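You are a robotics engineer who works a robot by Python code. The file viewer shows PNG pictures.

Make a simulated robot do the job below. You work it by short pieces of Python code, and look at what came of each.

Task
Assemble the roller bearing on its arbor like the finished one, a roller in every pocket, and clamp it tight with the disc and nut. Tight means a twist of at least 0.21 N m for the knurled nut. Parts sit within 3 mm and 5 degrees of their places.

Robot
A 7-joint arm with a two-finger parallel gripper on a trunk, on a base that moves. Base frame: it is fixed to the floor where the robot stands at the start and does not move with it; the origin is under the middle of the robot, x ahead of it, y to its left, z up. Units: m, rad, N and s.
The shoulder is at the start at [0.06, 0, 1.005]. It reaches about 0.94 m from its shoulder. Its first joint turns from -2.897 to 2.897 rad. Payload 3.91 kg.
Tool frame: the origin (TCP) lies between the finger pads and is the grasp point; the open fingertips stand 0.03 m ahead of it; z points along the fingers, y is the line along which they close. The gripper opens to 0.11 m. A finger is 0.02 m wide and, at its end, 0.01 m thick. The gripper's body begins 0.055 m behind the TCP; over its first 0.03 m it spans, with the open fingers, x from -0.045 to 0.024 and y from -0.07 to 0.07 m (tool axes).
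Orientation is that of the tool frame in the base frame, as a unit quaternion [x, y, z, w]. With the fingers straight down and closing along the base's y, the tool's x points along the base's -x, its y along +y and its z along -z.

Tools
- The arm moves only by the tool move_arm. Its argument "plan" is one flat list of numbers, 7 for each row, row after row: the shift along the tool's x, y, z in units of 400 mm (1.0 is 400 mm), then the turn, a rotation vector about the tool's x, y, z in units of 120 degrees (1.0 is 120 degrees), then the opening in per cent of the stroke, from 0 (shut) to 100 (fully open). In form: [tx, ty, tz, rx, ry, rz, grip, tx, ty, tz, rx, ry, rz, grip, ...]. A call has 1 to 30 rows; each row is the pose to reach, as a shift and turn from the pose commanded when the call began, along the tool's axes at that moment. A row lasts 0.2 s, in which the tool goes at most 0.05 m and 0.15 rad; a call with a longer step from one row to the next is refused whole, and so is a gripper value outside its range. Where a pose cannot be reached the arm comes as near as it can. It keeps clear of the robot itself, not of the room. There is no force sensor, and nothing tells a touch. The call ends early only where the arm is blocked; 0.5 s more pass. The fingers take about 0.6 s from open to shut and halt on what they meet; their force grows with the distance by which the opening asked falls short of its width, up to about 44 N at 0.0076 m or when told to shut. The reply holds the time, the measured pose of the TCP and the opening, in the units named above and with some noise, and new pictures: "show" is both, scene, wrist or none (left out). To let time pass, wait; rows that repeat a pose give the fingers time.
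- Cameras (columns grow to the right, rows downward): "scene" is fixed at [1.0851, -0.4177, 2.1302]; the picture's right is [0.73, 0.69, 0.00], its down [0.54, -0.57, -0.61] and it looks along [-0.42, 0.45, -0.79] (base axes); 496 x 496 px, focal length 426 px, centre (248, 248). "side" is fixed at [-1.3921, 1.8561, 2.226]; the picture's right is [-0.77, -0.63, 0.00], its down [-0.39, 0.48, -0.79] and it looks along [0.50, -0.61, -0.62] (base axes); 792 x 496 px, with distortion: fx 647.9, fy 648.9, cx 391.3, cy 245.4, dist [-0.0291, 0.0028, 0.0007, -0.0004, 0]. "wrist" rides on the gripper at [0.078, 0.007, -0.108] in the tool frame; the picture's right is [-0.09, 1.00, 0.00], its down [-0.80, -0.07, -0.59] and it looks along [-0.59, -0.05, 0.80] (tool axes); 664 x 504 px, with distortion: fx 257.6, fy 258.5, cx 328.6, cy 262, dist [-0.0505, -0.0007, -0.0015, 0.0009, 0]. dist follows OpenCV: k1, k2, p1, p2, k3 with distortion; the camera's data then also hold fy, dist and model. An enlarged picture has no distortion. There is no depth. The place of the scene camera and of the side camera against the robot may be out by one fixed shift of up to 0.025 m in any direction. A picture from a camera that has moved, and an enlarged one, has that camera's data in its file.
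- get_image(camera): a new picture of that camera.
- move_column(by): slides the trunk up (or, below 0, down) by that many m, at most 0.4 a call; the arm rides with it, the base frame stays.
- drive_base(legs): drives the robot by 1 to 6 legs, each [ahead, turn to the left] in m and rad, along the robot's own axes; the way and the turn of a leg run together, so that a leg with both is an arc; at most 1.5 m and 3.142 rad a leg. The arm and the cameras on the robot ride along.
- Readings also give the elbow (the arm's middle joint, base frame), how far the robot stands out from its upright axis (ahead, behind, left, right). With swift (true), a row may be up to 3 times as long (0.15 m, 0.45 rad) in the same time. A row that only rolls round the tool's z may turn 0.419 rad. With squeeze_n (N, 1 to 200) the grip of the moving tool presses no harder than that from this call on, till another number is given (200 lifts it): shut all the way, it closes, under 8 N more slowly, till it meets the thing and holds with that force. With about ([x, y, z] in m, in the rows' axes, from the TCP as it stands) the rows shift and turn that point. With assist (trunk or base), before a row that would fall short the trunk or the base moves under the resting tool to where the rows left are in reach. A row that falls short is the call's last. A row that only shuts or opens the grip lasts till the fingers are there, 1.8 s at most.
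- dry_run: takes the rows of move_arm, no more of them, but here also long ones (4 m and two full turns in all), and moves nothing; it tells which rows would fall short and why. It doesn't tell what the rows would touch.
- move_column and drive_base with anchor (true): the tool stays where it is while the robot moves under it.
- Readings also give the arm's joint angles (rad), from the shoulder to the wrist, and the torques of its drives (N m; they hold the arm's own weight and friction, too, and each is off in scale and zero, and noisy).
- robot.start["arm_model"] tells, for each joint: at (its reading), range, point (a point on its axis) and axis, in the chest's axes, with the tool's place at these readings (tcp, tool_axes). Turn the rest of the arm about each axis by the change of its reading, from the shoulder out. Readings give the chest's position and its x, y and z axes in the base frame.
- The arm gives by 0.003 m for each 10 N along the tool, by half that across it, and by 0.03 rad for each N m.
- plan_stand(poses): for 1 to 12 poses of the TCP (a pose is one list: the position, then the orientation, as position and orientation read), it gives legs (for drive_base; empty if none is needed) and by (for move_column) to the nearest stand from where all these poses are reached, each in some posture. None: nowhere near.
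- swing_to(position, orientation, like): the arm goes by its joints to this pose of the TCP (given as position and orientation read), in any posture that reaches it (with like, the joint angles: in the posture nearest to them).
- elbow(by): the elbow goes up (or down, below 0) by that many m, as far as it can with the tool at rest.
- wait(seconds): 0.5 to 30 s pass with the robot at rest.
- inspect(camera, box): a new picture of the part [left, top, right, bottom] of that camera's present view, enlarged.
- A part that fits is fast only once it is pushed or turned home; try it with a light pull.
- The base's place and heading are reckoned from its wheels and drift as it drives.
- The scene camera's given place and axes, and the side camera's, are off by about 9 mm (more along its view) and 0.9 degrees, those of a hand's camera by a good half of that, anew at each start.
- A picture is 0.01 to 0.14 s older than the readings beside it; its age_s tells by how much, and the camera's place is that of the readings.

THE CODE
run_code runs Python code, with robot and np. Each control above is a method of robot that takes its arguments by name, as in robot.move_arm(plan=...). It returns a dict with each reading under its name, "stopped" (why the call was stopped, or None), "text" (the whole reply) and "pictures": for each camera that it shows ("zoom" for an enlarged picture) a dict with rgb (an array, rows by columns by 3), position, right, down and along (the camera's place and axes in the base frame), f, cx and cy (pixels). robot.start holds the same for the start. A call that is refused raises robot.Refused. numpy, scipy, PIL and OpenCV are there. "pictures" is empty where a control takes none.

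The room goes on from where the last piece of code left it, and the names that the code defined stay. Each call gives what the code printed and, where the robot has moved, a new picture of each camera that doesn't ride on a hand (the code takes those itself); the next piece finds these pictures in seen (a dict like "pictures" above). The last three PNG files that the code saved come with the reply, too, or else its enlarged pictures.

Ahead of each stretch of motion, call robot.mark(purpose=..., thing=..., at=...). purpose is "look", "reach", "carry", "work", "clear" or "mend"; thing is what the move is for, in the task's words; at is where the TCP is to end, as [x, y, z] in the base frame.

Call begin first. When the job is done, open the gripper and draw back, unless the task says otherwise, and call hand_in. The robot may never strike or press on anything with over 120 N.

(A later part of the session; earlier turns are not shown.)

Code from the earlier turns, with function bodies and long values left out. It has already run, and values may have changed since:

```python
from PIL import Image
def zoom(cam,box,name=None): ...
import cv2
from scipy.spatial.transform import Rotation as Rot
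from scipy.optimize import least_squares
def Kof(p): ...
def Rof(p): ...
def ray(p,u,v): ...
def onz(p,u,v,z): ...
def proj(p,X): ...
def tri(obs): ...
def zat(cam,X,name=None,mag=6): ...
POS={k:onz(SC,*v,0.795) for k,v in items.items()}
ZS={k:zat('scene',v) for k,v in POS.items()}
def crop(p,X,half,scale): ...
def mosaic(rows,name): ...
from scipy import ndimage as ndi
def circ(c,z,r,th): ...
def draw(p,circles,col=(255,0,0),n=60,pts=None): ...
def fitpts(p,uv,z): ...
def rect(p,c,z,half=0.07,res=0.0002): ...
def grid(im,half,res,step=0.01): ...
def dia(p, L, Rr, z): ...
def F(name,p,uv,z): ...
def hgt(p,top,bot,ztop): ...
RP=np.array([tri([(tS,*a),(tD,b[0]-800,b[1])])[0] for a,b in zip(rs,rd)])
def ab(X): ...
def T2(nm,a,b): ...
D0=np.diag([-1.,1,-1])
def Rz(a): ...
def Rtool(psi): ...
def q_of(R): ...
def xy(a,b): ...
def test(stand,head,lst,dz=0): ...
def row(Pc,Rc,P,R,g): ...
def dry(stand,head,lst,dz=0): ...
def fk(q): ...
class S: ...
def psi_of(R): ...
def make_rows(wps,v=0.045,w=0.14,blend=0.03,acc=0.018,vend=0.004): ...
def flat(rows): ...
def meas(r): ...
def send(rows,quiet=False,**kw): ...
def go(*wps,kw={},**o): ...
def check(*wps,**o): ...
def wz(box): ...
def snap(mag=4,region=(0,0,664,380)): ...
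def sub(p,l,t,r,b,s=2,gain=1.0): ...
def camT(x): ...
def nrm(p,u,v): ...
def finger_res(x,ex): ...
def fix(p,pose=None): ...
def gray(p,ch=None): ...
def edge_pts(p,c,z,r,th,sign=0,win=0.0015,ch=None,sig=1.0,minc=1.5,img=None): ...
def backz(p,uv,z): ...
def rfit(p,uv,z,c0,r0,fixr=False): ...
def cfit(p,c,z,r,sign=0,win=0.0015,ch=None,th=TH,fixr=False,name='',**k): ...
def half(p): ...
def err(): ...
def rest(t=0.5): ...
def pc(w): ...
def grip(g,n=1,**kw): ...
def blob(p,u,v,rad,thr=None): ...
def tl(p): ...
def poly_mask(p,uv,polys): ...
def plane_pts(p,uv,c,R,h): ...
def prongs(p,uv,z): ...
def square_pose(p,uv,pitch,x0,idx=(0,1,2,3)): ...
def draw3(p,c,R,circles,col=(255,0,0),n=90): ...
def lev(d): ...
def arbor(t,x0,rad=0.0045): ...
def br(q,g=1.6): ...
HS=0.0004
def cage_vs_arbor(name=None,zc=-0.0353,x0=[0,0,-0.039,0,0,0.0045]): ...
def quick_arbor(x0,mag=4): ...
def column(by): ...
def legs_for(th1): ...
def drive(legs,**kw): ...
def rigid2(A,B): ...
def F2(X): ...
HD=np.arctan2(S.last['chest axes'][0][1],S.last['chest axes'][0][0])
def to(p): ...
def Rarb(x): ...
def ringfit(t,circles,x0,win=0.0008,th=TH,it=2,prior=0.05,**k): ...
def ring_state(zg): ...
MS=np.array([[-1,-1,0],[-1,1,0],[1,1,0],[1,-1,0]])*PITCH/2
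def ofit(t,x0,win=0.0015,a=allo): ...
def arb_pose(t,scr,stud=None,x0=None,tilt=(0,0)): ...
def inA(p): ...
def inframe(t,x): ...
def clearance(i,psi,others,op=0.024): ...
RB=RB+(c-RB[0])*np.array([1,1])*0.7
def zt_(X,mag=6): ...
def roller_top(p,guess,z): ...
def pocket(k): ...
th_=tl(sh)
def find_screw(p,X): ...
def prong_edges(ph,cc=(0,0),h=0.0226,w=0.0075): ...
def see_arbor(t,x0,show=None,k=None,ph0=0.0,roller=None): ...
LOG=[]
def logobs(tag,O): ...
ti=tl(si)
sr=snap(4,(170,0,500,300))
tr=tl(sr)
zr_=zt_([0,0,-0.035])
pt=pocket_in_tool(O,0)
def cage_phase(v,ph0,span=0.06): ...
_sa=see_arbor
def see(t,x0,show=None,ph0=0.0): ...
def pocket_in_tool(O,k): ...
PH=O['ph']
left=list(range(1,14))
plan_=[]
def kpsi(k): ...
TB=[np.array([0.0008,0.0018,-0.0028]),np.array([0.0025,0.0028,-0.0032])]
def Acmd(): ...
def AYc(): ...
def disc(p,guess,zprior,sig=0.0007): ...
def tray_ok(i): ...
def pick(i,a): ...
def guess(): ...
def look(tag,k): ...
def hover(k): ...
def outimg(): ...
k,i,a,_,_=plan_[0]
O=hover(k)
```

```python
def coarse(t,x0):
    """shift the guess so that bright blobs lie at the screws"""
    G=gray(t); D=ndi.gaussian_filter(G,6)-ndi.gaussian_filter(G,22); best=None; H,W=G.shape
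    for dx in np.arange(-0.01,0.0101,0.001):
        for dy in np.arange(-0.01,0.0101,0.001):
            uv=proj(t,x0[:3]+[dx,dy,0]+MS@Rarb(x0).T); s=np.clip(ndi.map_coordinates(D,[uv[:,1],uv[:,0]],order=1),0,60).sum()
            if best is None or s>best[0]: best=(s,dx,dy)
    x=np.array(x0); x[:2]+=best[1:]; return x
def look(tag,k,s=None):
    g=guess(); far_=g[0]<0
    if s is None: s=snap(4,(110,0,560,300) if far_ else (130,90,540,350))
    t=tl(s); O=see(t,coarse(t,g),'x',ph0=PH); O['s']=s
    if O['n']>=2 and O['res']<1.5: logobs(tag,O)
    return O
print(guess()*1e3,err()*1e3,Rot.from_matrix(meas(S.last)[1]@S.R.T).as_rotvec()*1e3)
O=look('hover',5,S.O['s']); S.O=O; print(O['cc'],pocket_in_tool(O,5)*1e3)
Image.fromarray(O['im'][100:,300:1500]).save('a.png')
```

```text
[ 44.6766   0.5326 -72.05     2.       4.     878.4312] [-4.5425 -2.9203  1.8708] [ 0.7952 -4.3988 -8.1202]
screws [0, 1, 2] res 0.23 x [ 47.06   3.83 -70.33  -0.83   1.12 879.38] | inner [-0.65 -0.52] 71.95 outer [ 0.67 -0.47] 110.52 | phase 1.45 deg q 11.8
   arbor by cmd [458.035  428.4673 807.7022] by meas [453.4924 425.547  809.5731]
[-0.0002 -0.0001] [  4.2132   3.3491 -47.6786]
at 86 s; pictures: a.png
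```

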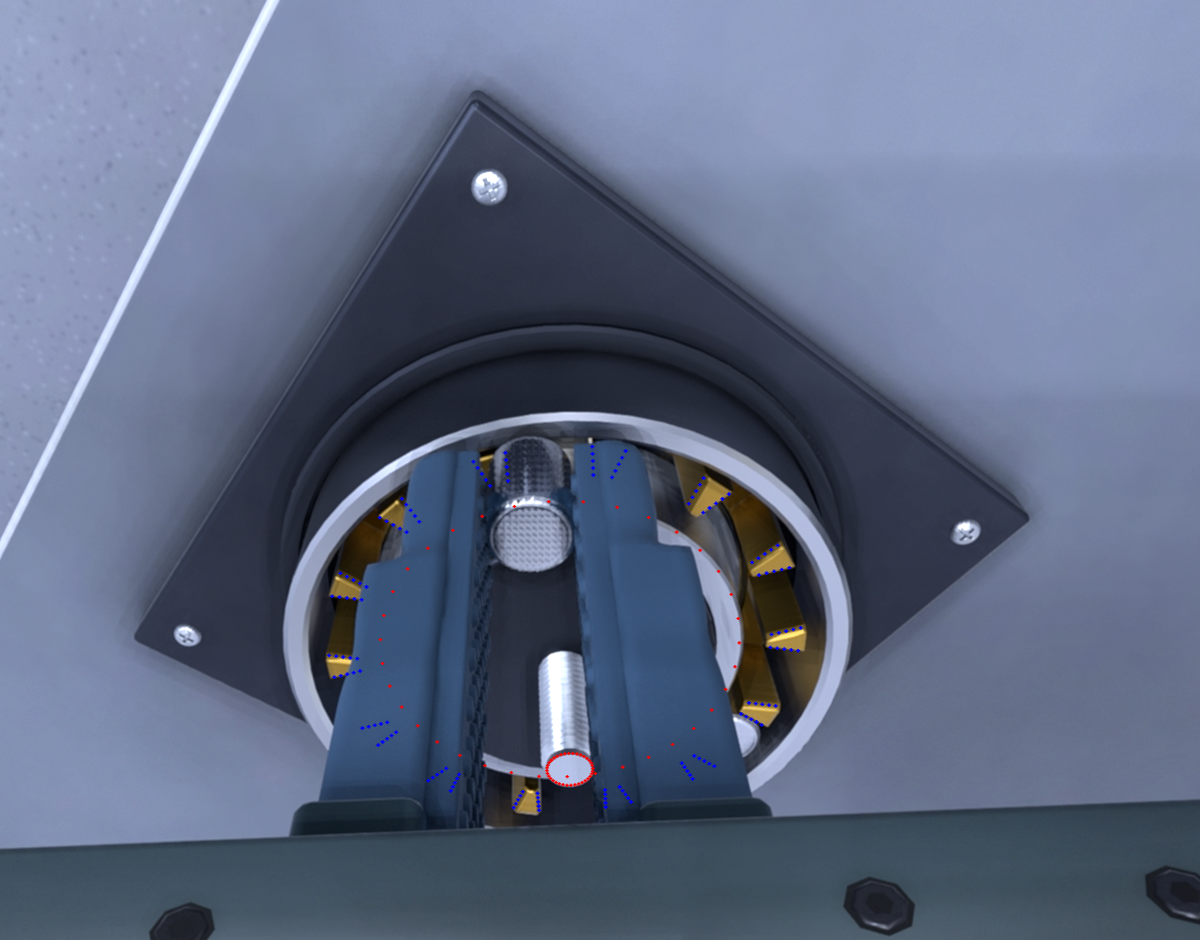

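```python
print(np.array(TB)*1e3); 
for P_,R_,r_ in S.log[-4:]: print((np.array(r_['position'])-P_)*1e3,r_['joint angles'],r_['joint torques'])
rest(); print(err()*1e3,S.last['joint angles'],S.last['joint torques'])
d=lev([0.0008,0.0010,0.0]); send([(S.P+d,S.R,S.g)])
O=look('small',5); S.O=O; print(O['cc'],pocket_in_tool(O,5)*1e3)
Image.fromarray(O['im'][300:,500:1300]).save('a.png')
```

```text
[[ 0.8     1.8    -2.8   ]
 [ 2.5     2.8    -3.2   ]
 [ 2.2467  1.1244 -2.15  ]]
[ 0.3698 -1.2314  4.1   ] [0.562, 0.511, 0.007, 1.929, -0.007, 0.698, -0.545] [0.87, -11.77, -0.07, -8.69, 0.08, 0.24, 0.08]
[-1.3019 -0.7697  1.5   ] [-0.264, 0.372, 0.08, 2.3, -0.066, 0.469, 1.271] [0.93, -9.13, 0.12, -6.39, 0.2, 0.03, 0.02]
[-1.1019 -0.3697  1.2   ] [-0.265, 0.372, 0.079, 2.299, -0.066, 0.468, 1.272] [0.07, -9.17, 0.19, -6.49, 0.04, 0.09, 0.11]
[-4.5425 -2.9203  1.8708] [0.421, 0.344, -0.192, 2.189, 0.115, 0.616, 0.178] [0.09, -9.86, -0.82, -7.18, 0.01, 0.03, 0.13]
[-4.5425 -2.8203  2.3708] [0.421, 0.342, -0.192, 2.189, 0.115, 0.616, 0.178] [0.74, -9.82, -0.89, -7.56, 0.11, 0.14, 0.08]
t=87.4 n 1 cmd [0.4176 0.451  0.878 ] err mm [-2.9 -3.1  2.6] rot mrad [-0.6 -1.9 -8.7] w 0.0131 q [0.419, 0.347, -0.192, 2.182, 0.115, 0.618, 0.18] tq [0.53, -9.4, -0.74, -7.84, 0.11, 0.2, 0.09] chest [-0.0235, 0.5439, 1.0033] 
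screws [0, 1, 2] res 0.24 x [ 44.95   2.51 -70.98  -0.96   3.56 879.83] | inner [ 0.13 -0.75] 70.94 outer [ 0.63 -0.41] 110.48 | phase 1.45 deg q 15.2
   arbor by cmd [456.7649 428.9053 807.0447] by meas [453.9094 425.7743 809.6155]
[-0.0002  0.    ] [  2.1623   2.122  -48.2316]
at 87 s; pictures: scene, side, a.png
```

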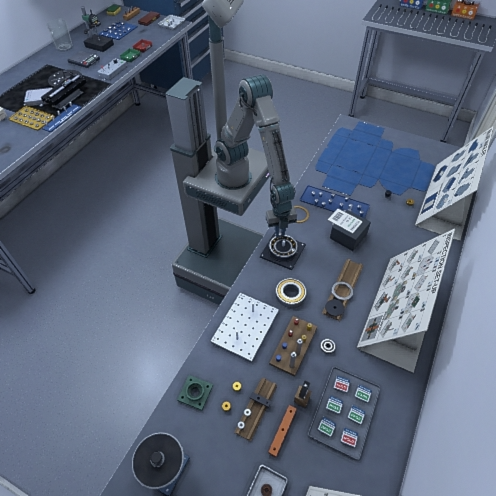

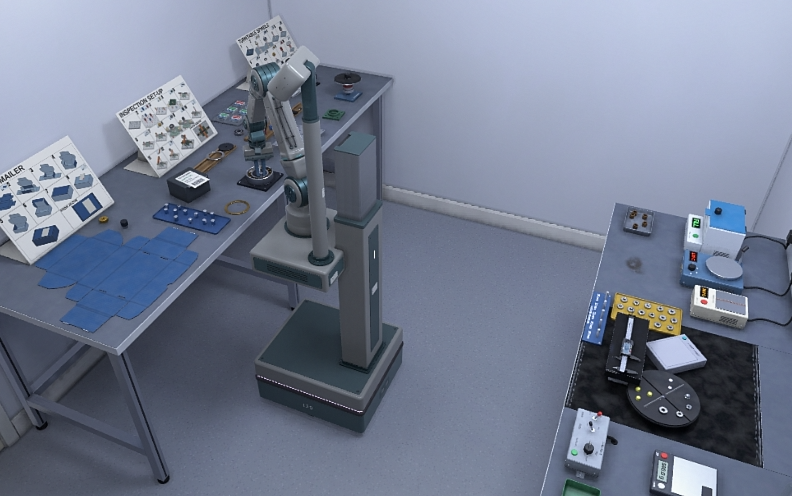

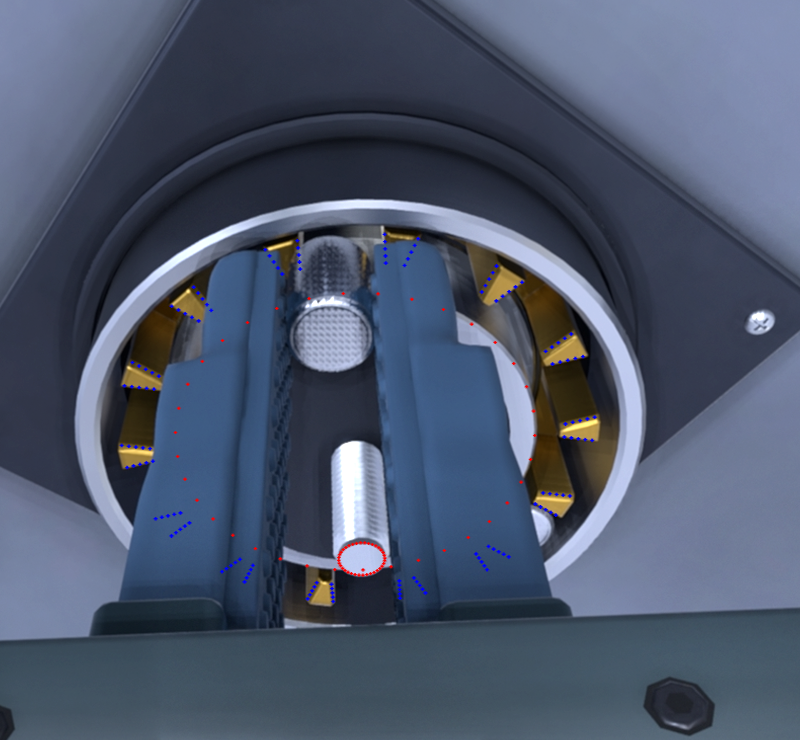

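```python
def insert(k,d):
    O=S.O; tips=-0.030-(O['x'][2]-HS); dz=tips-0.0288; Pa=S.P.copy(); d=lev([d[0],d[1],0])
    send([(Pa+d+[0,0,-z],S.R,S.g) for z in (0.0012,0.0055,0.5*(0.0055+dz),dz)],quiet=True)
    O=look('in',k); zi=zt_([0,0,-0.03]); c,info=disc(zi,S.roll,S.roll[2],0.0003); S.im.append(br(zi,1.3)['rgb']); S.O=O
    pt=pocket_in_tool(O,k); tips=-0.030-(O['x'][2]-HS)
    print('  in: roller',np.round(c*1e3,2),info,'pocket',np.round(pt*1e3,2),'tips %.1f'%(tips*1e3),'w',S.last['width'],'err',np.round(err()*1e3,1))
    ok=np.linalg.norm((c-S.roll)[:2])<0.0012 and abs(info[0]-12.6)<0.45 and tips<0.0325 and np.linalg.norm((pt-c)[:2])<0.002 and O['n']>=2
    return ok
def release(k):
    global PH
    robot.mark(purpose='clear',thing='roller',at=[float(S.P[0]),float(S.P[1]),0.915])
    grip(pc(0.024),quiet=True)
    O=look('rel',k); pt=pocket_in_tool(O,k); z_=zt_(pt); c,info=disc(z_,pt,pt[2],0.0002); S.im.append(br(z_,1.3)['rgb']); S.O=O; PH=O['ph']
    print('  released: roller-pocket',np.round((c-pt)*1e3,2),info,'cc',np.round(O['cc']*1e3,2))
    return np.linalg.norm((c-pt)[:2])<0.0011
ok=insert(5,(0.0,0.0015))
if ok: print(release(5))
Image.fromarray(outimg()[:,:2000]).save('a.png')
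```

```text
screws [0, 1, 2] res 0.09 x [ 44.52  -0.96 -58.54   0.88   2.97 880.16] | inner [-0.6  -0.18] 72.23 outer [ 0.47 -0.46] 110.58 | phase 0.60 deg q 10.9
   arbor by cmd [455.3317 427.4747 806.9094] by meas [453.2672 425.1806 809.9647]
  in: roller [  1.72  -0.05 -21.95] (np.float64(12.61), np.float64(0.05), 178, np.float64(-21.9)) pocket [  1.71  -0.05 -35.81] tips 28.9 w 0.0131 err [-2.1 -2.3  3.1]
screws [0, 1, 2] res 0.19 x [ 44.65  -1.08 -58.39   0.66   1.62 879.48] | inner [ 0.16 -0.15] 71.60 outer [ 0.57 -0.58] 110.70 | phase 0.52 deg q 7.7
   arbor by cmd [455.3838 427.2979 807.0517] by meas [453.3193 425.2038 809.907 ]
  released: roller-pocket [0.18 0.29 0.04] (np.float64(12.63), np.float64(0.06), 163, np.float64(-35.4)) cc [0.16 0.31]
True
at 89 s; pictures: scene, side, a.png
```

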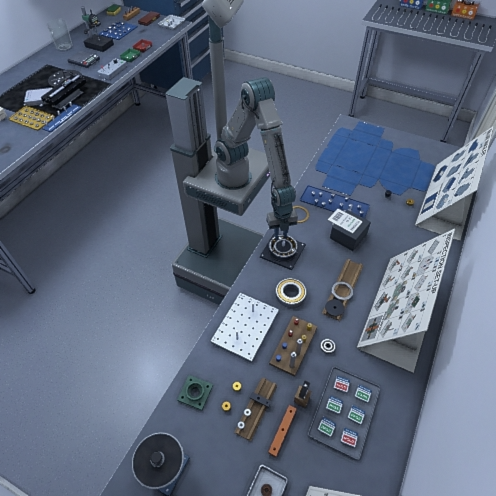

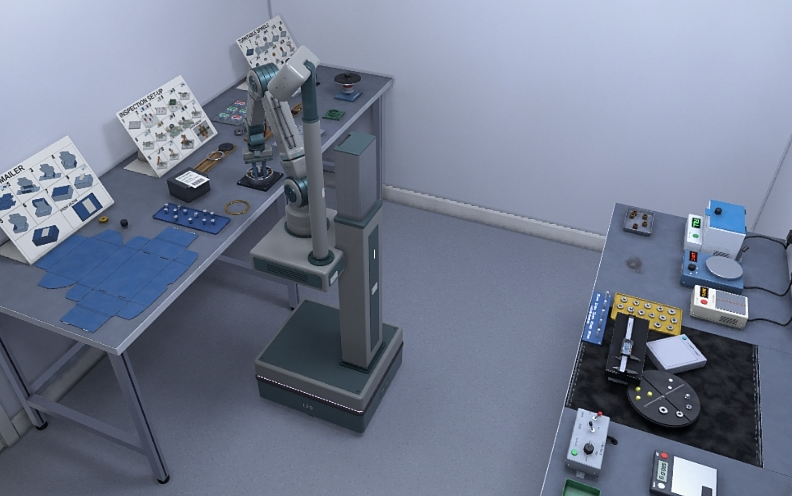

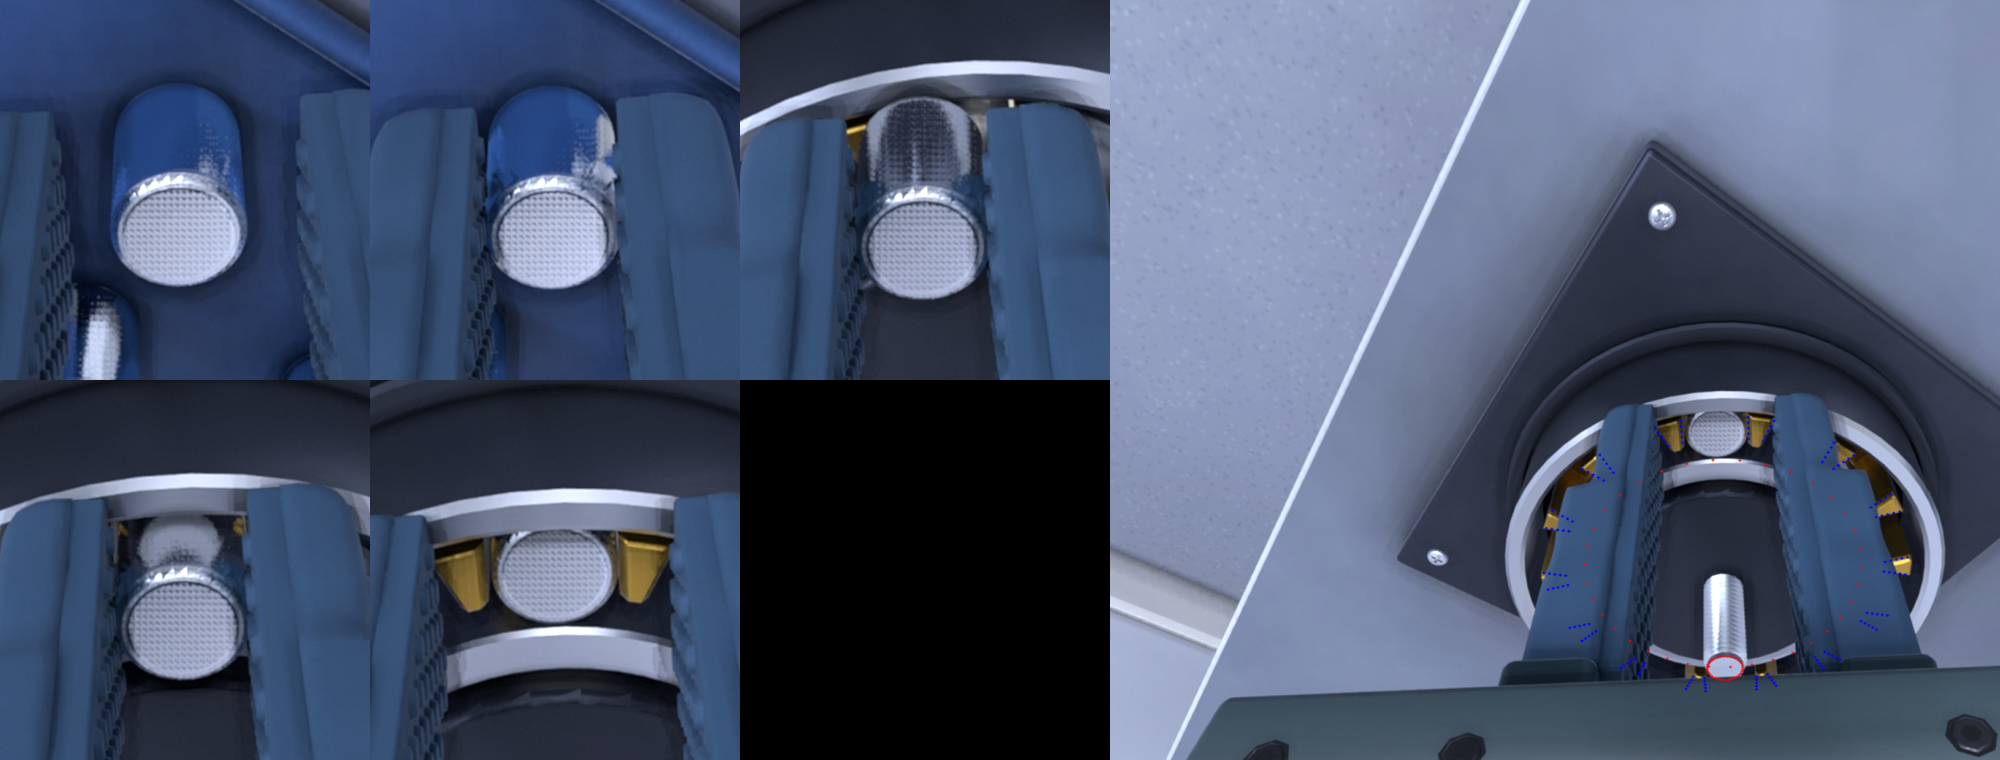

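```python
DONE=[(0,0),(5,1)]
def place(k):
    for n_try in range(3):
        O=S.O; assert O['n']>=2 and O['res']<1.5
        r_=(pocket_in_tool(O,k)-S.roll)[:2]; n=((S.R@D0).T@(LOG[-1][2]-Acmd()))[:2]
        if np.linalg.norm(r_)<0.0026: break
        d=r_-0.3*n; send([(S.P+lev([d[0],d[1],0]),S.R,S.g)],quiet=True); S.O=look('small',k)
    d=r_-0.35*n; print('  residual',np.round(r_*1e3,2),'noise',np.round(n*1e3,2))
    return insert(k,d)
def cycle(j,name):
    k,i,a,_,_=plan_[j]
    try:
        pick(i,a); hover(k); ok=place(k); assert ok,'insert check'
        ok=release(k); assert ok,'seat check'; DONE.append((k,i))
    finally:
        if 'im' in S.O: Image.fromarray(outimg()[:,:2000]).resize((1400,532),Image.LANCZOS).save(name)
cycle(1,'a.png'); cycle(2,'b.png')
```

```text
roller 2 in place 0.81
  open [  1.82   1.24 -21.4 ] (np.float64(12.65), np.float64(0.05), 176, np.float64(-21.2))
  held [  1.58   0.   -21.4 ] (np.float64(13.06), np.float64(0.08), 175, np.float64(-16.8)) w 0.0127
screws [0, 1, 3] res 0.83 x [  45.04    1.97  -71.28   -1.79   -6.32 -899.45] | inner [0.08 1.16] 70.84 outer [0.48 1.24] 109.88 | phase 0.59 deg q 14.3
   arbor by cmd [454.6383 428.6704 806.9497] by meas [453.1035 425.3164 811.1242]
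  hover roller [  1.75  -0.11 -21.37] (np.float64(12.61), np.float64(0.03), 178, np.float64(-21.3)) pocket [  2.02   1.75 -48.95]
  residual [0.27 1.86] noise [0.38 1.12]
screws [0, 1, 3] res 1.06 x [  43.42    0.79  -58.36   -1.45   -9.25 -899.04] | inner [0.17 0.53] 71.55 outer [0.59 1.27] 109.85 | phase 1.09 deg q 11.0
   arbor by cmd [453.8309 427.3912 806.9928] by meas [453.2212 425.0837 809.343 ]
  in: roller [  1.73  -0.11 -21.32] (np.float64(12.62), np.float64(0.02), 178, np.float64(-21.2)) pocket [  0.34   0.02 -36.15] tips 28.8 w 0.0127 err [-0.6 -2.3  2.4]
screws [0, 1, 3] res 0.91 x [  43.5     1.08  -58.14   -1.61   -7.33 -899.  ] | inner [0.35 0.81] 71.06 outer [0.96 1.4 ] 110.77 | phase 0.86 deg q 8.5
   arbor by cmd [453.5887 427.5719 807.211 ] by meas [453.079  425.1644 809.4612]
  released: roller-pocket [ 1.09 -0.01 -0.13] (np.float64(12.52), np.float64(0.03), 157, np.float64(-36.8)) cc [0.47 0.6 ]
roller 3 in place 0.99
  open [  0.03  -0.54 -22.38] (np.float64(12.58), np.float64(0.05), 178, np.float64(-22.5))
  held [  0.35  -0.26 -22.38] (np.float64(11.72), np.float64(0.08), 180, np.float64(-32.2)) w 0.0132
screws [1, 3] res 0.00 x [ -45.81   -1.41  -72.41    2.      4.   -896.42] | inner [0.24 0.51] 70.92 outer [0.15 0.02] 109.98 | phase 1.35 deg q 22.4
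   arbor by cmd [454.6818 424.68   806.8683] by meas [452.8468 425.4725 809.3908]
  hover roller [ -0.09  -0.06 -22.47] (np.float64(12.58), np.float64(0.03), 179, np.float64(-22.6)) pocket [ -2.61  -0.73 -49.98]
screws [1, 3] res 0.00 x [ -44.07   -0.77  -72.48    2.      4.   -896.93] | inner [0.29 0.44] 70.83 outer [0.17 0.02] 110.01 | phase 1.37 deg q 22.4
   arbor by cmd [454.5921 424.7766 806.7959] by meas [453.467  425.0325 810.9184]
  residual [-0.77 -0.09] noise [-2.41 -0.32]
screws [1, 3] res 0.00 x [ -43.87    0.22  -61.8     2.      4.   -908.11] | inner [0.49 0.29] 70.86 outer [ 0.3  -0.09] 110.06 | phase 1.36 deg q 17.8
   arbor by cmd [453.7494 425.3904 803.3938] by meas [451.7219 425.1697 810.0979]
  in: roller [  0.86  -0.05 -21.96] (np.float64(12.79), np.float64(0.08), 180, np.float64(-20.5)) pocket [ -0.65   0.12 -39.37] tips 32.2 w 0.0133 err [-2.  -0.2  6.7]
screws [1, 2, 3] res 0.18 x [ -42.09   -2.1   -57.7     4.22    5.4  -899.64] | inner [-0.    0.75] 70.97 outer [0.  0.3] 110.07 | phase 1.15 deg q 20.0
   arbor by cmd [456.5467 426.2272 807.499 ] by meas [454.6192 424.6065 810.0031]
  released: roller-pocket [-0.96 -0.94  0.  ] (np.float64(12.04), np.float64(0.24), 156, np.float64(-42.1)) cc [ 0.04 -0.17]
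Traceback (most recent call last):
  File "code83", line 18, in <module>
    cycle(1,'a.png'); cycle(2,'b.png')
                      ~~~~~^^^^^^^^^^^
  File "code83", line 15, in cycle
    ok=release(k); assert ok,'seat check'; DONE.append((k,i))
                          ^^
AssertionError: seat check
at 109 s; pictures: scene, side, a.png, b.png
```

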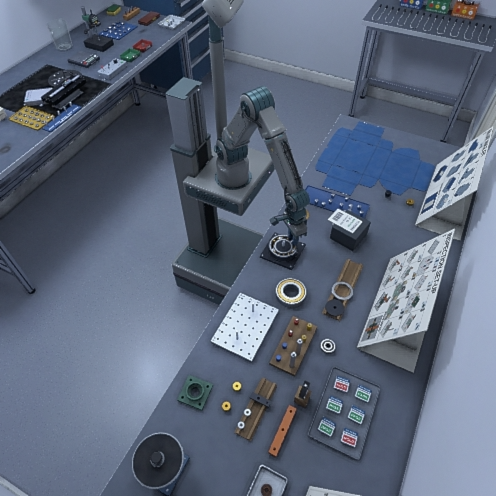

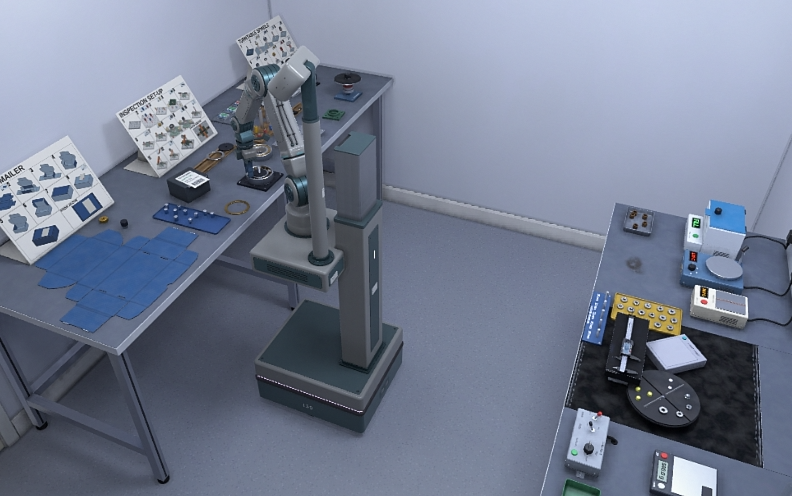

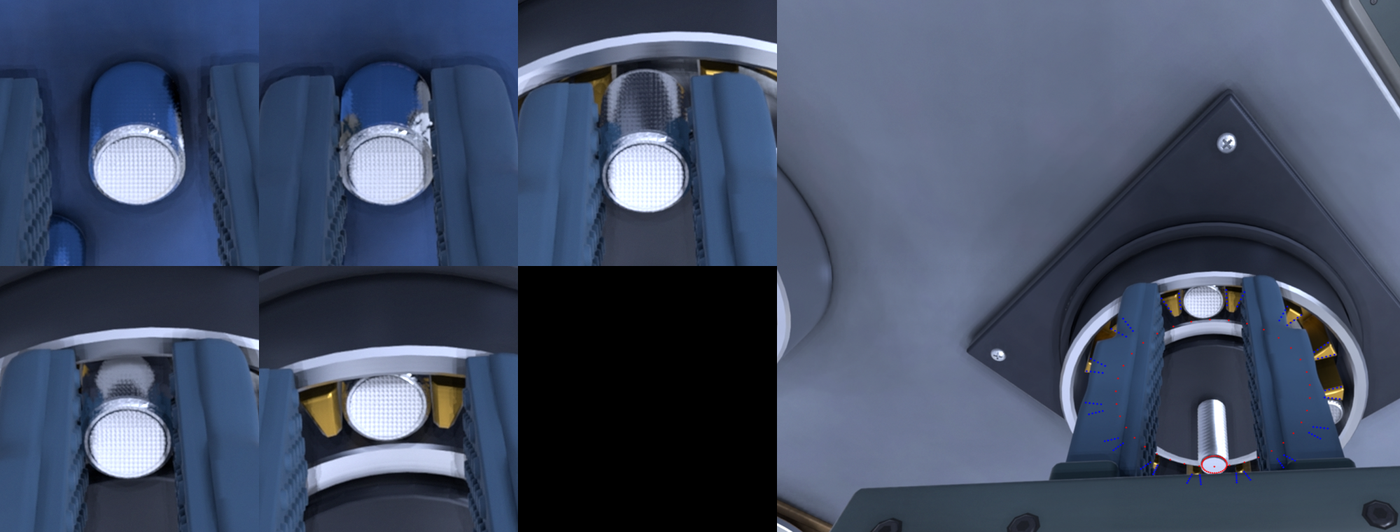

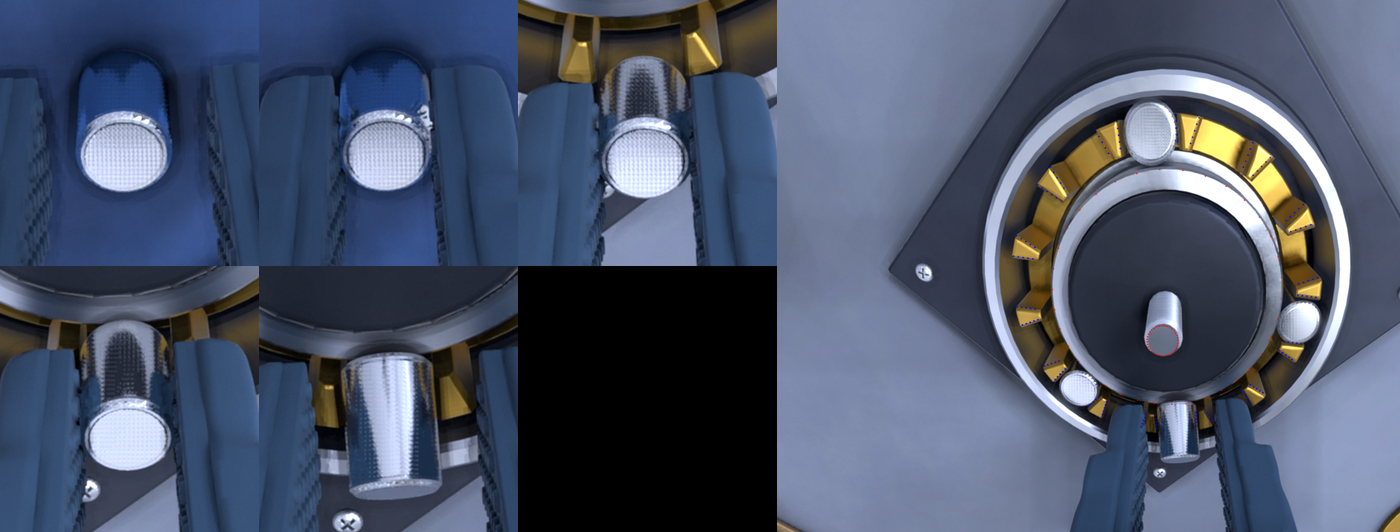

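```python
O=S.O; z_=zt_([0.004,0,-0.03]); Image.fromarray(cv2.resize(br(z_,1.4)['rgb'][80:500,130:540],None,fx=2.4,fy=2.4,interpolation=cv2.INTER_CUBIC)).save('a.png')
PKF=np.array([0.481,0.4278,0.82])+np.r_[0.045*np.array([np.cos(1.2),np.sin(1.2)]),0]
zq=half(zat('scene',PKF)); zq2=half(zat('side',PKF))
cq,cq2=br(crop(zq,PKF,55,7)),br(crop(zq2,PKF,55,7))
mosaic([[cq,cq2]],'b.png')
print(O['x']*1e3,pocket_in_tool(O,2)*1e3,S.last['joint torques'])
for P_,R_,r_ in S.log[-4:]: print((np.array(r_['position'])-P_)*1e3,r_['joint torques'])
```

```text
[ -42.09     -2.1027  -57.6969    4.2249    5.4004 -899.639 ] [  1.1484  -1.5519 -35.3275] [0.77, -11.3, 0.35, -7.61, -0.04, 0.02, 0.02]
[-1.8351  0.7925  2.5225] [0.03, -11.43, 0.14, -7.99, -0.05, 0.0, 0.13]
[-1.1251  0.2559  4.1225] [1.05, -10.81, 0.17, -8.7, 0.1, 0.17, 0.02]
[-2.0275 -0.2207  6.7041] [2.38, -8.64, -0.89, -3.68, -0.25, 0.62, 0.05]
[-1.9275 -1.6207  2.5041] [0.77, -11.3, 0.35, -7.61, -0.04, 0.02, 0.02]
at 109 s; pictures: a.png, b.png
```

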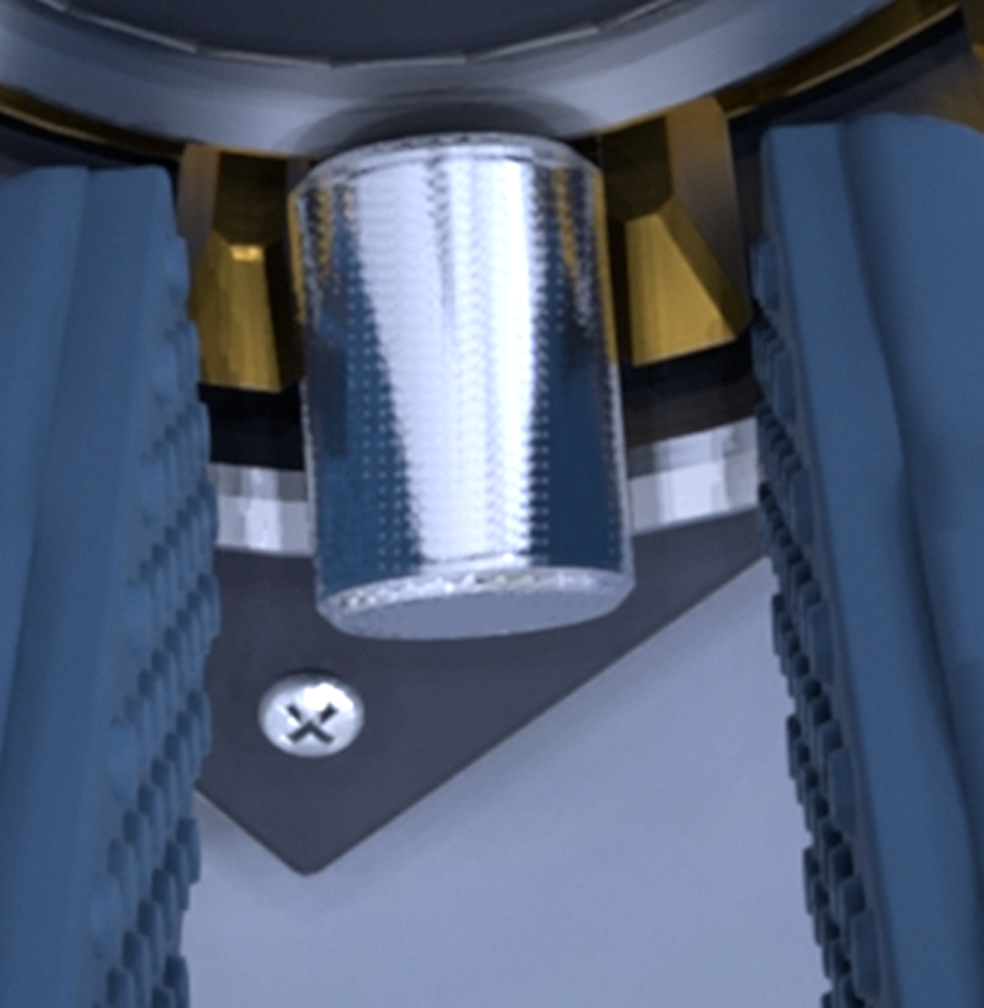

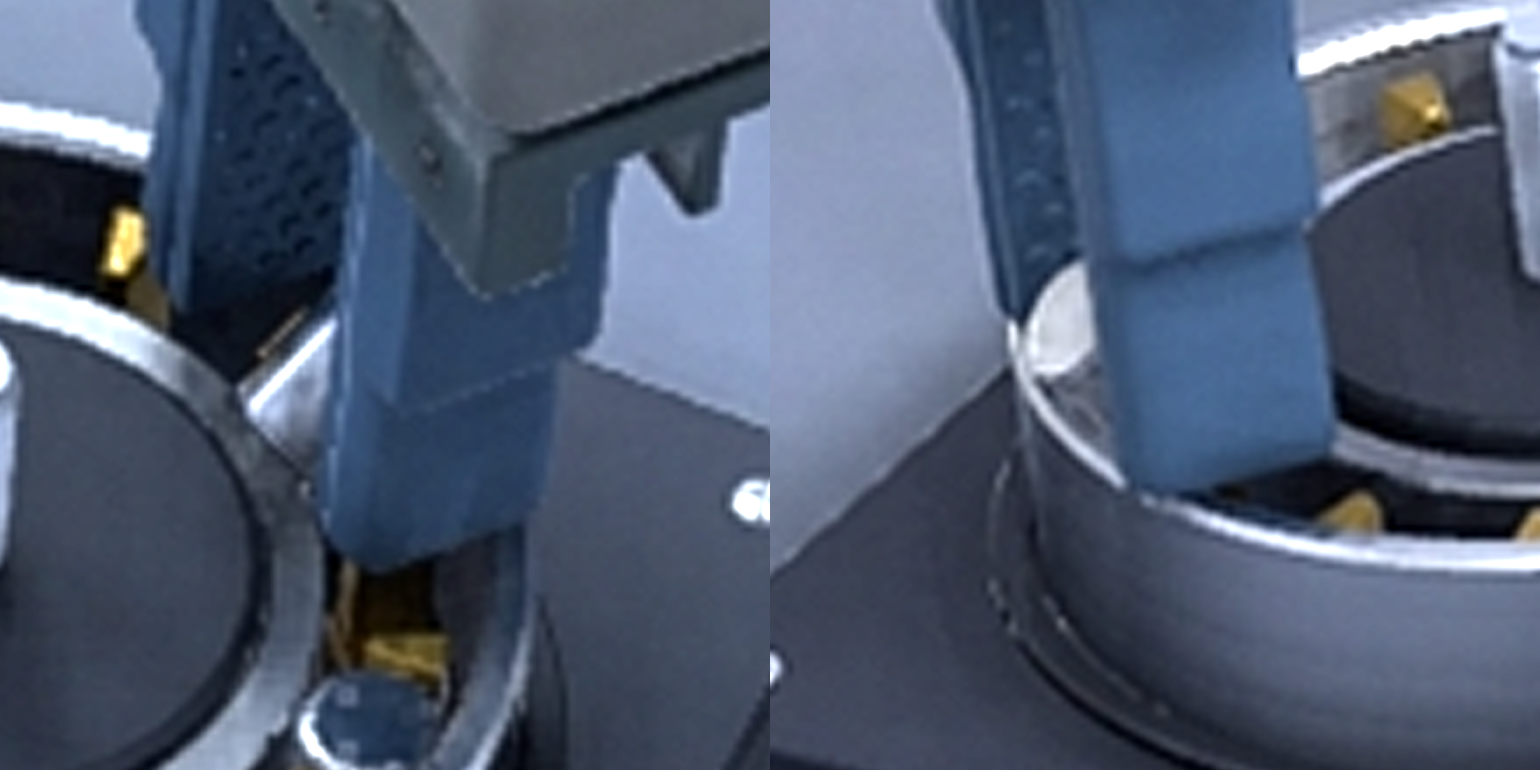

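```python
def cyl_outline(p,top,al,be,n=72):
    """circles of a roller whose top centre is `top`, leaning al towards +x and be towards +y"""
    R=Rot.from_rotvec([-be,al,0]).as_matrix(); th=np.linspace(0,2*np.pi,n,endpoint=False)
    return [proj(p,top+circ([0,0],h,r,th)@R.T) for h,r in ((0,0.0062),(-0.0009,0.007),(-0.0191,0.007),(-0.02,0.0062))]
def sil_dist(p,x,pts):
    C=np.vstack(cyl_outline(p,x[:3],x[3],x[4])).astype(np.float32); H=cv2.convexHull(C)
    return np.array([cv2.pointPolygonTest(H,(float(u),float(v)),True) for u,v in pts])
def fit_cyl(p,pts,rim,x0):
    def f(x):
        C=cyl_outline(p,x[:3],x[3],x[4],360)[1]; d=[np.min(np.linalg.norm(C-q,axis=1)) for q in rim]
        return np.r_[sil_dist(p,x,pts),d]
    s=least_squares(f,x0,diff_step=None,x_scale=[1e-3]*3+[0.02]*2,jac=lambda x:np.array([(f(x+e)-f(x-e))/(2*e.sum()) for e in np.diag([5e-5]*3+[2e-3]*2)]).T); return s.x,s.fun
def show_cyl(p,x,box,name,s=3):
    q=sub(br(p,1.4),*box,s); im=np.ascontiguousarray(q['rgb'])
    for C in cyl_outline(q,x[:3],x[3],x[4],36):
        for u,v in C: cv2.circle(im,(int(round(u*16)),int(round(v*16))),20,(255,0,0),-1,cv2.LINE_AA,4)
    Image.fromarray(im).save(name)
tf_=lambda L:[(130+(u+0.5)/2.4-0.5,80+(v+0.5)/2.4-0.5) for u,v in L]
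pts=tf_([(455,133),(380,141),(540,143),(292,240),(303,400),(314,560),(606,220),(620,400),(632,550),(470,640),(380,636),(560,628)])
rim=tf_([(480,567),(400,574),(560,566)])
xc,f_=fit_cyl(z_,pts,rim,[0.012,0,-0.023,0.78,0.05]); print(xc[:3]*1e3,np.degrees(xc[3:]),f_)
ax=Rot.from_rotvec([-xc[4],xc[3],0]).as_matrix()[:,2]; A=O['x'][:3]-[0,0,HS]
print('top in arbor',(xc[:3]-A)*1e3,'bottom',(xc[:3]-0.02*ax-A)*1e3)
show_cyl(z_,xc,(220,110,440,380),'a.png')
```

```text
[  9.2815  -0.7306 -21.967 ] [44.4658  1.0554] [-0.4599 -1.1338  1.6872 -0.3648  0.1135  0.5917  0.1476 -0.0187 -0.2958 -0.634   0.9289 -0.0678  0.5138  0.3567  0.3259]
top in arbor [51.3714  1.3721 36.1298] bottom [37.3626  1.0396 21.8595]
at 109 s; pictures: a.png
```

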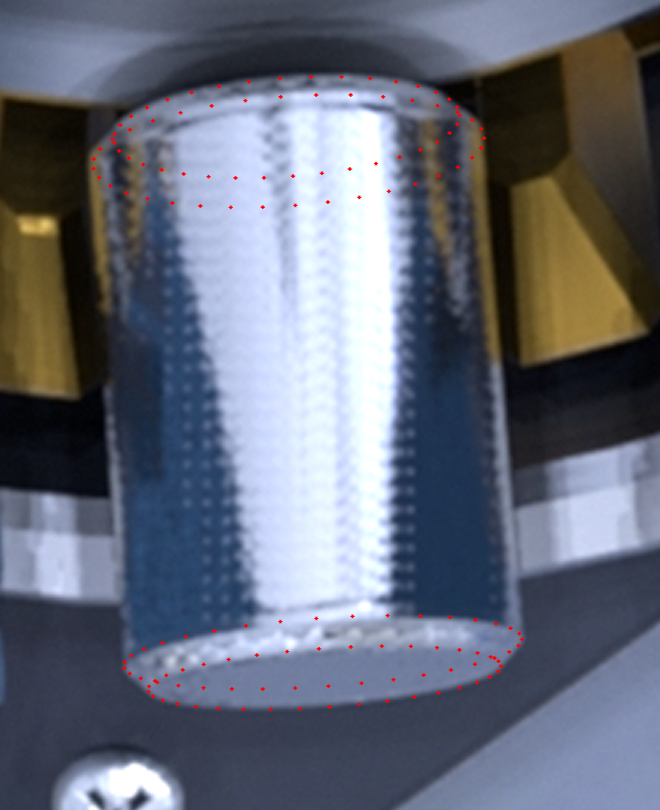

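```python
Pa,Ra_=S.P.copy(),S.R.copy(); Lw=Rz(psi_of(S.R)); A=O['x'][:3]-[0,0,HS]
robot.mark(purpose='mend',thing='roller',at=[float(v) for v in Pa+Lw@[0.022,0,-0.002]])
def Ry(a): return Rot.from_rotvec([0,a,0]).as_matrix()
tip0=np.array([0,0,-0.03]); tip1=A+np.array([0.04365,0.0013,0.0348]); rows=[]
for k_ in np.linspace(0,1,8)[1:]:
    s_=k_*k_*(3-2*k_)*0.35+0.65*k_; Rr_=Ry(np.radians(44.5)*s_); tip=tip0+(tip1-tip0)*s_+[0,0,0.0025*np.sin(np.pi*s_)]
    rows.append((Pa+Lw@(tip-Rr_@tip0),Lw@Rr_@Lw.T@Ra_,S.g))
print(robot.dry_run(plan=flat(rows))['text'])
assert 'every row' in robot.dry_run(plan=flat(rows))['text']
send(rows)
z_=zt_([0.004,0,-0.03]); c,info=disc(z_,[0.0045,0],-0.0235,0.001); print(c*1e3,info)
Image.fromarray(br(z_,1.4)['rgb']).save('a.png')
```

```text
every row is in reach
t=110.7 n 7 cmd [0.4783 0.4872 0.8633] err mm [ 1.3 -2.2  3.1] rot mrad [-3.1 -0.2 -7.2] w 0.0241 q [0.014, 0.686, -0.215, 1.852, -0.625, 1.096, -0.681] tq [1.0, -12.96, -2.31, -6.58, -0.63, 0.86, 0.05] chest [-0.0234, 0.544, 1.0029] 
[  1.8658   2.4254 -23.5   ] (np.float64(13.17), np.float64(0.09), 180, np.float64(-17.7))
at 111 s; pictures: scene, side, a.png
```

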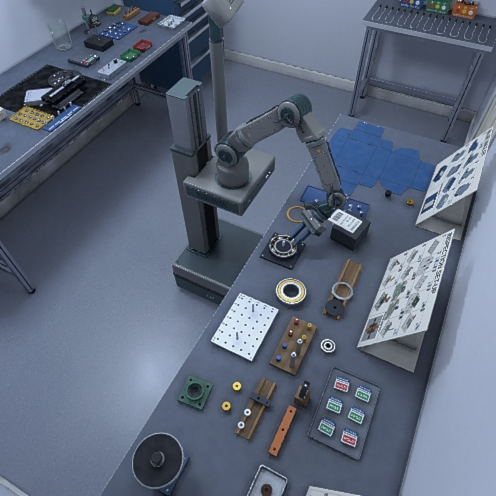

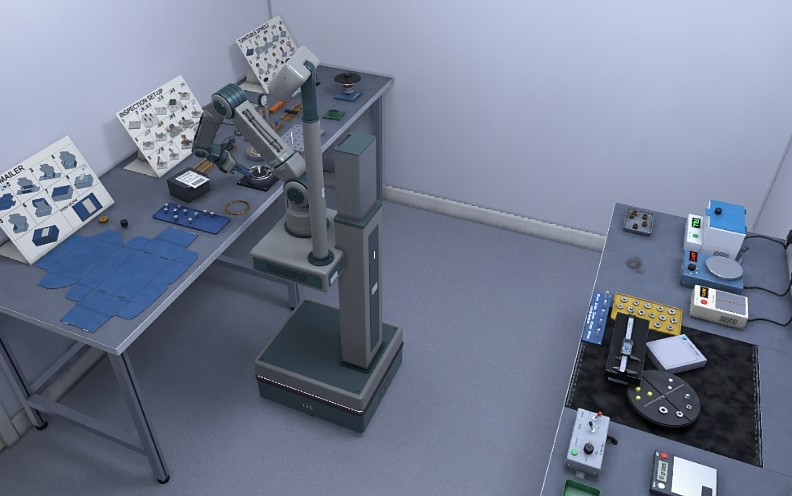

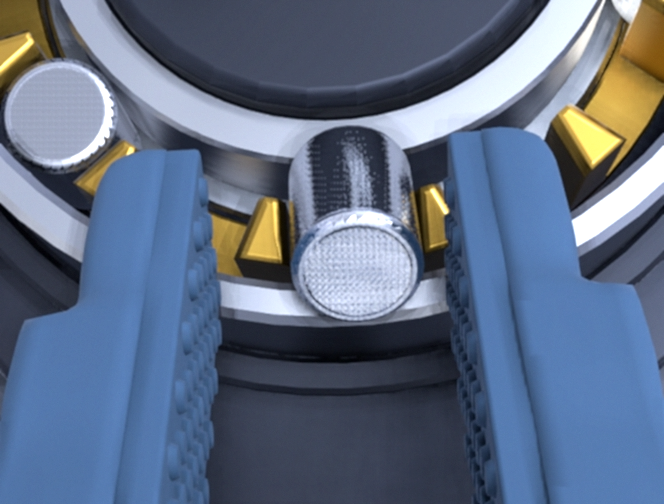

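```python
send([(S.P+Lw@np.array([-0.0005,0.002,0]),S.R,S.g)])
z_=zt_([0.004,0,-0.03]); c,info=disc(z_,[0.002,0],-0.0235,0.001); print(c*1e3,info)
grip(0,squeeze_n=15)
z_=zt_([0.004,0,-0.03]); c,info=disc(z_,[0.002,0],-0.0235,0.001); print(c*1e3,info)
Image.fromarray(br(z_,1.4)['rgb']).save('a.png')
assert 0.0115<S.last['width']<0.0145
Rt=S.R@D0; bot=np.array([c[0],0,c[2]-0.02]); B0=S.P+Rt@bot; B1=Pa+Lw@(A+np.array([0.0434,0.0008,0.031])); rows=[]
for s_,h in ((0.0,0.005),(0.08,0.0105),(0.25,0.012),(0.43,0.012),(0.61,0.012),(0.78,0.0115),(0.92,0.0105),(1,0.0095)):
    Rr_=Lw@Ry(np.radians(44.5)*(1-s_)); B=np.r_[B0[:2]+(B1-B0)[:2]*s_,B0[2]+h+(B1[2]-B0[2]-0.0095)*s_]
    rows.append((B-Rr_@bot,Rr_@Lw.T@Ra_,S.g))
send(rows)
O=look('hover',2); S.O=O; zh=zt_([0,0,-0.03]); c,info=disc(zh,c,c[2],0.001); print(c*1e3,info,pocket_in_tool(O,2)*1e3)
mosaic([[br(z_,1.4),br(zh,1.4)]],'a.png'); Image.fromarray(O['im'][:,300:1500]).save('b.png')
```

```text
t=111.1 n 1 cmd [0.4763 0.4874 0.8633] err mm [-0.9 -1.4  2.8] rot mrad [ 0.1 -3.5 -5.9] w 0.0241 q [0.012, 0.681, -0.215, 1.864, -0.627, 1.091, -0.677] tq [0.35, -13.24, -2.18, -6.82, -0.58, 0.87, 0.1] chest [-0.0236, 0.544, 1.0029] 
[  4.8134   0.549  -23.5   ] (np.float64(12.37), np.float64(0.17), 166, np.float64(-26.0))
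t=112.5 n 1 cmd [0.4763 0.4874 0.8633] err mm [-0.7 -1.4  2.7] rot mrad [-2.7 -0.8 -8.3] w 0.0129 q [0.012, 0.681, -0.215, 1.862, -0.627, 1.093, -0.677] tq [0.46, -12.59, -1.95, -7.42, -0.49, 0.98, 0.07] chest [-0.0235, 0.544, 1.0029] 
[  4.8212  -0.0338 -24.9239] (np.float64(12.43), np.float64(0.02), 174, np.float64(-25.3))
t=114.6 n 8 cmd [0.4695 0.4626 0.883 ] err mm [-0.7 -1.5  2.6] rot mrad [-4.4 -0.6 -6.8] w 0.0129 q [0.581, 0.426, 0.075, 2.014, -0.054, 0.702, -1.379] tq [0.47, -10.59, 0.15, -8.12, -0.02, 0.11, 0.13] chest [-0.0234, 0.5441, 1.0029] 
screws [1, 3] res 0.00 x [ -38.81    1.57  -76.14    2.      4.   -900.14] | inner [0.13 0.43] 70.92 outer [0.05 0.11] 110.18 | phase 1.32 deg q 20.2
   arbor by cmd [454.2471 426.852  806.8854] by meas [453.5486 425.3762 809.4625]
[  5.1079  -0.0083 -25.1593] (np.float64(12.57), np.float64(0.04), 172, np.float64(-25.2)) [  4.3957   2.165  -53.7089]
at 115 s; pictures: scene, side, a.png, b.png
```

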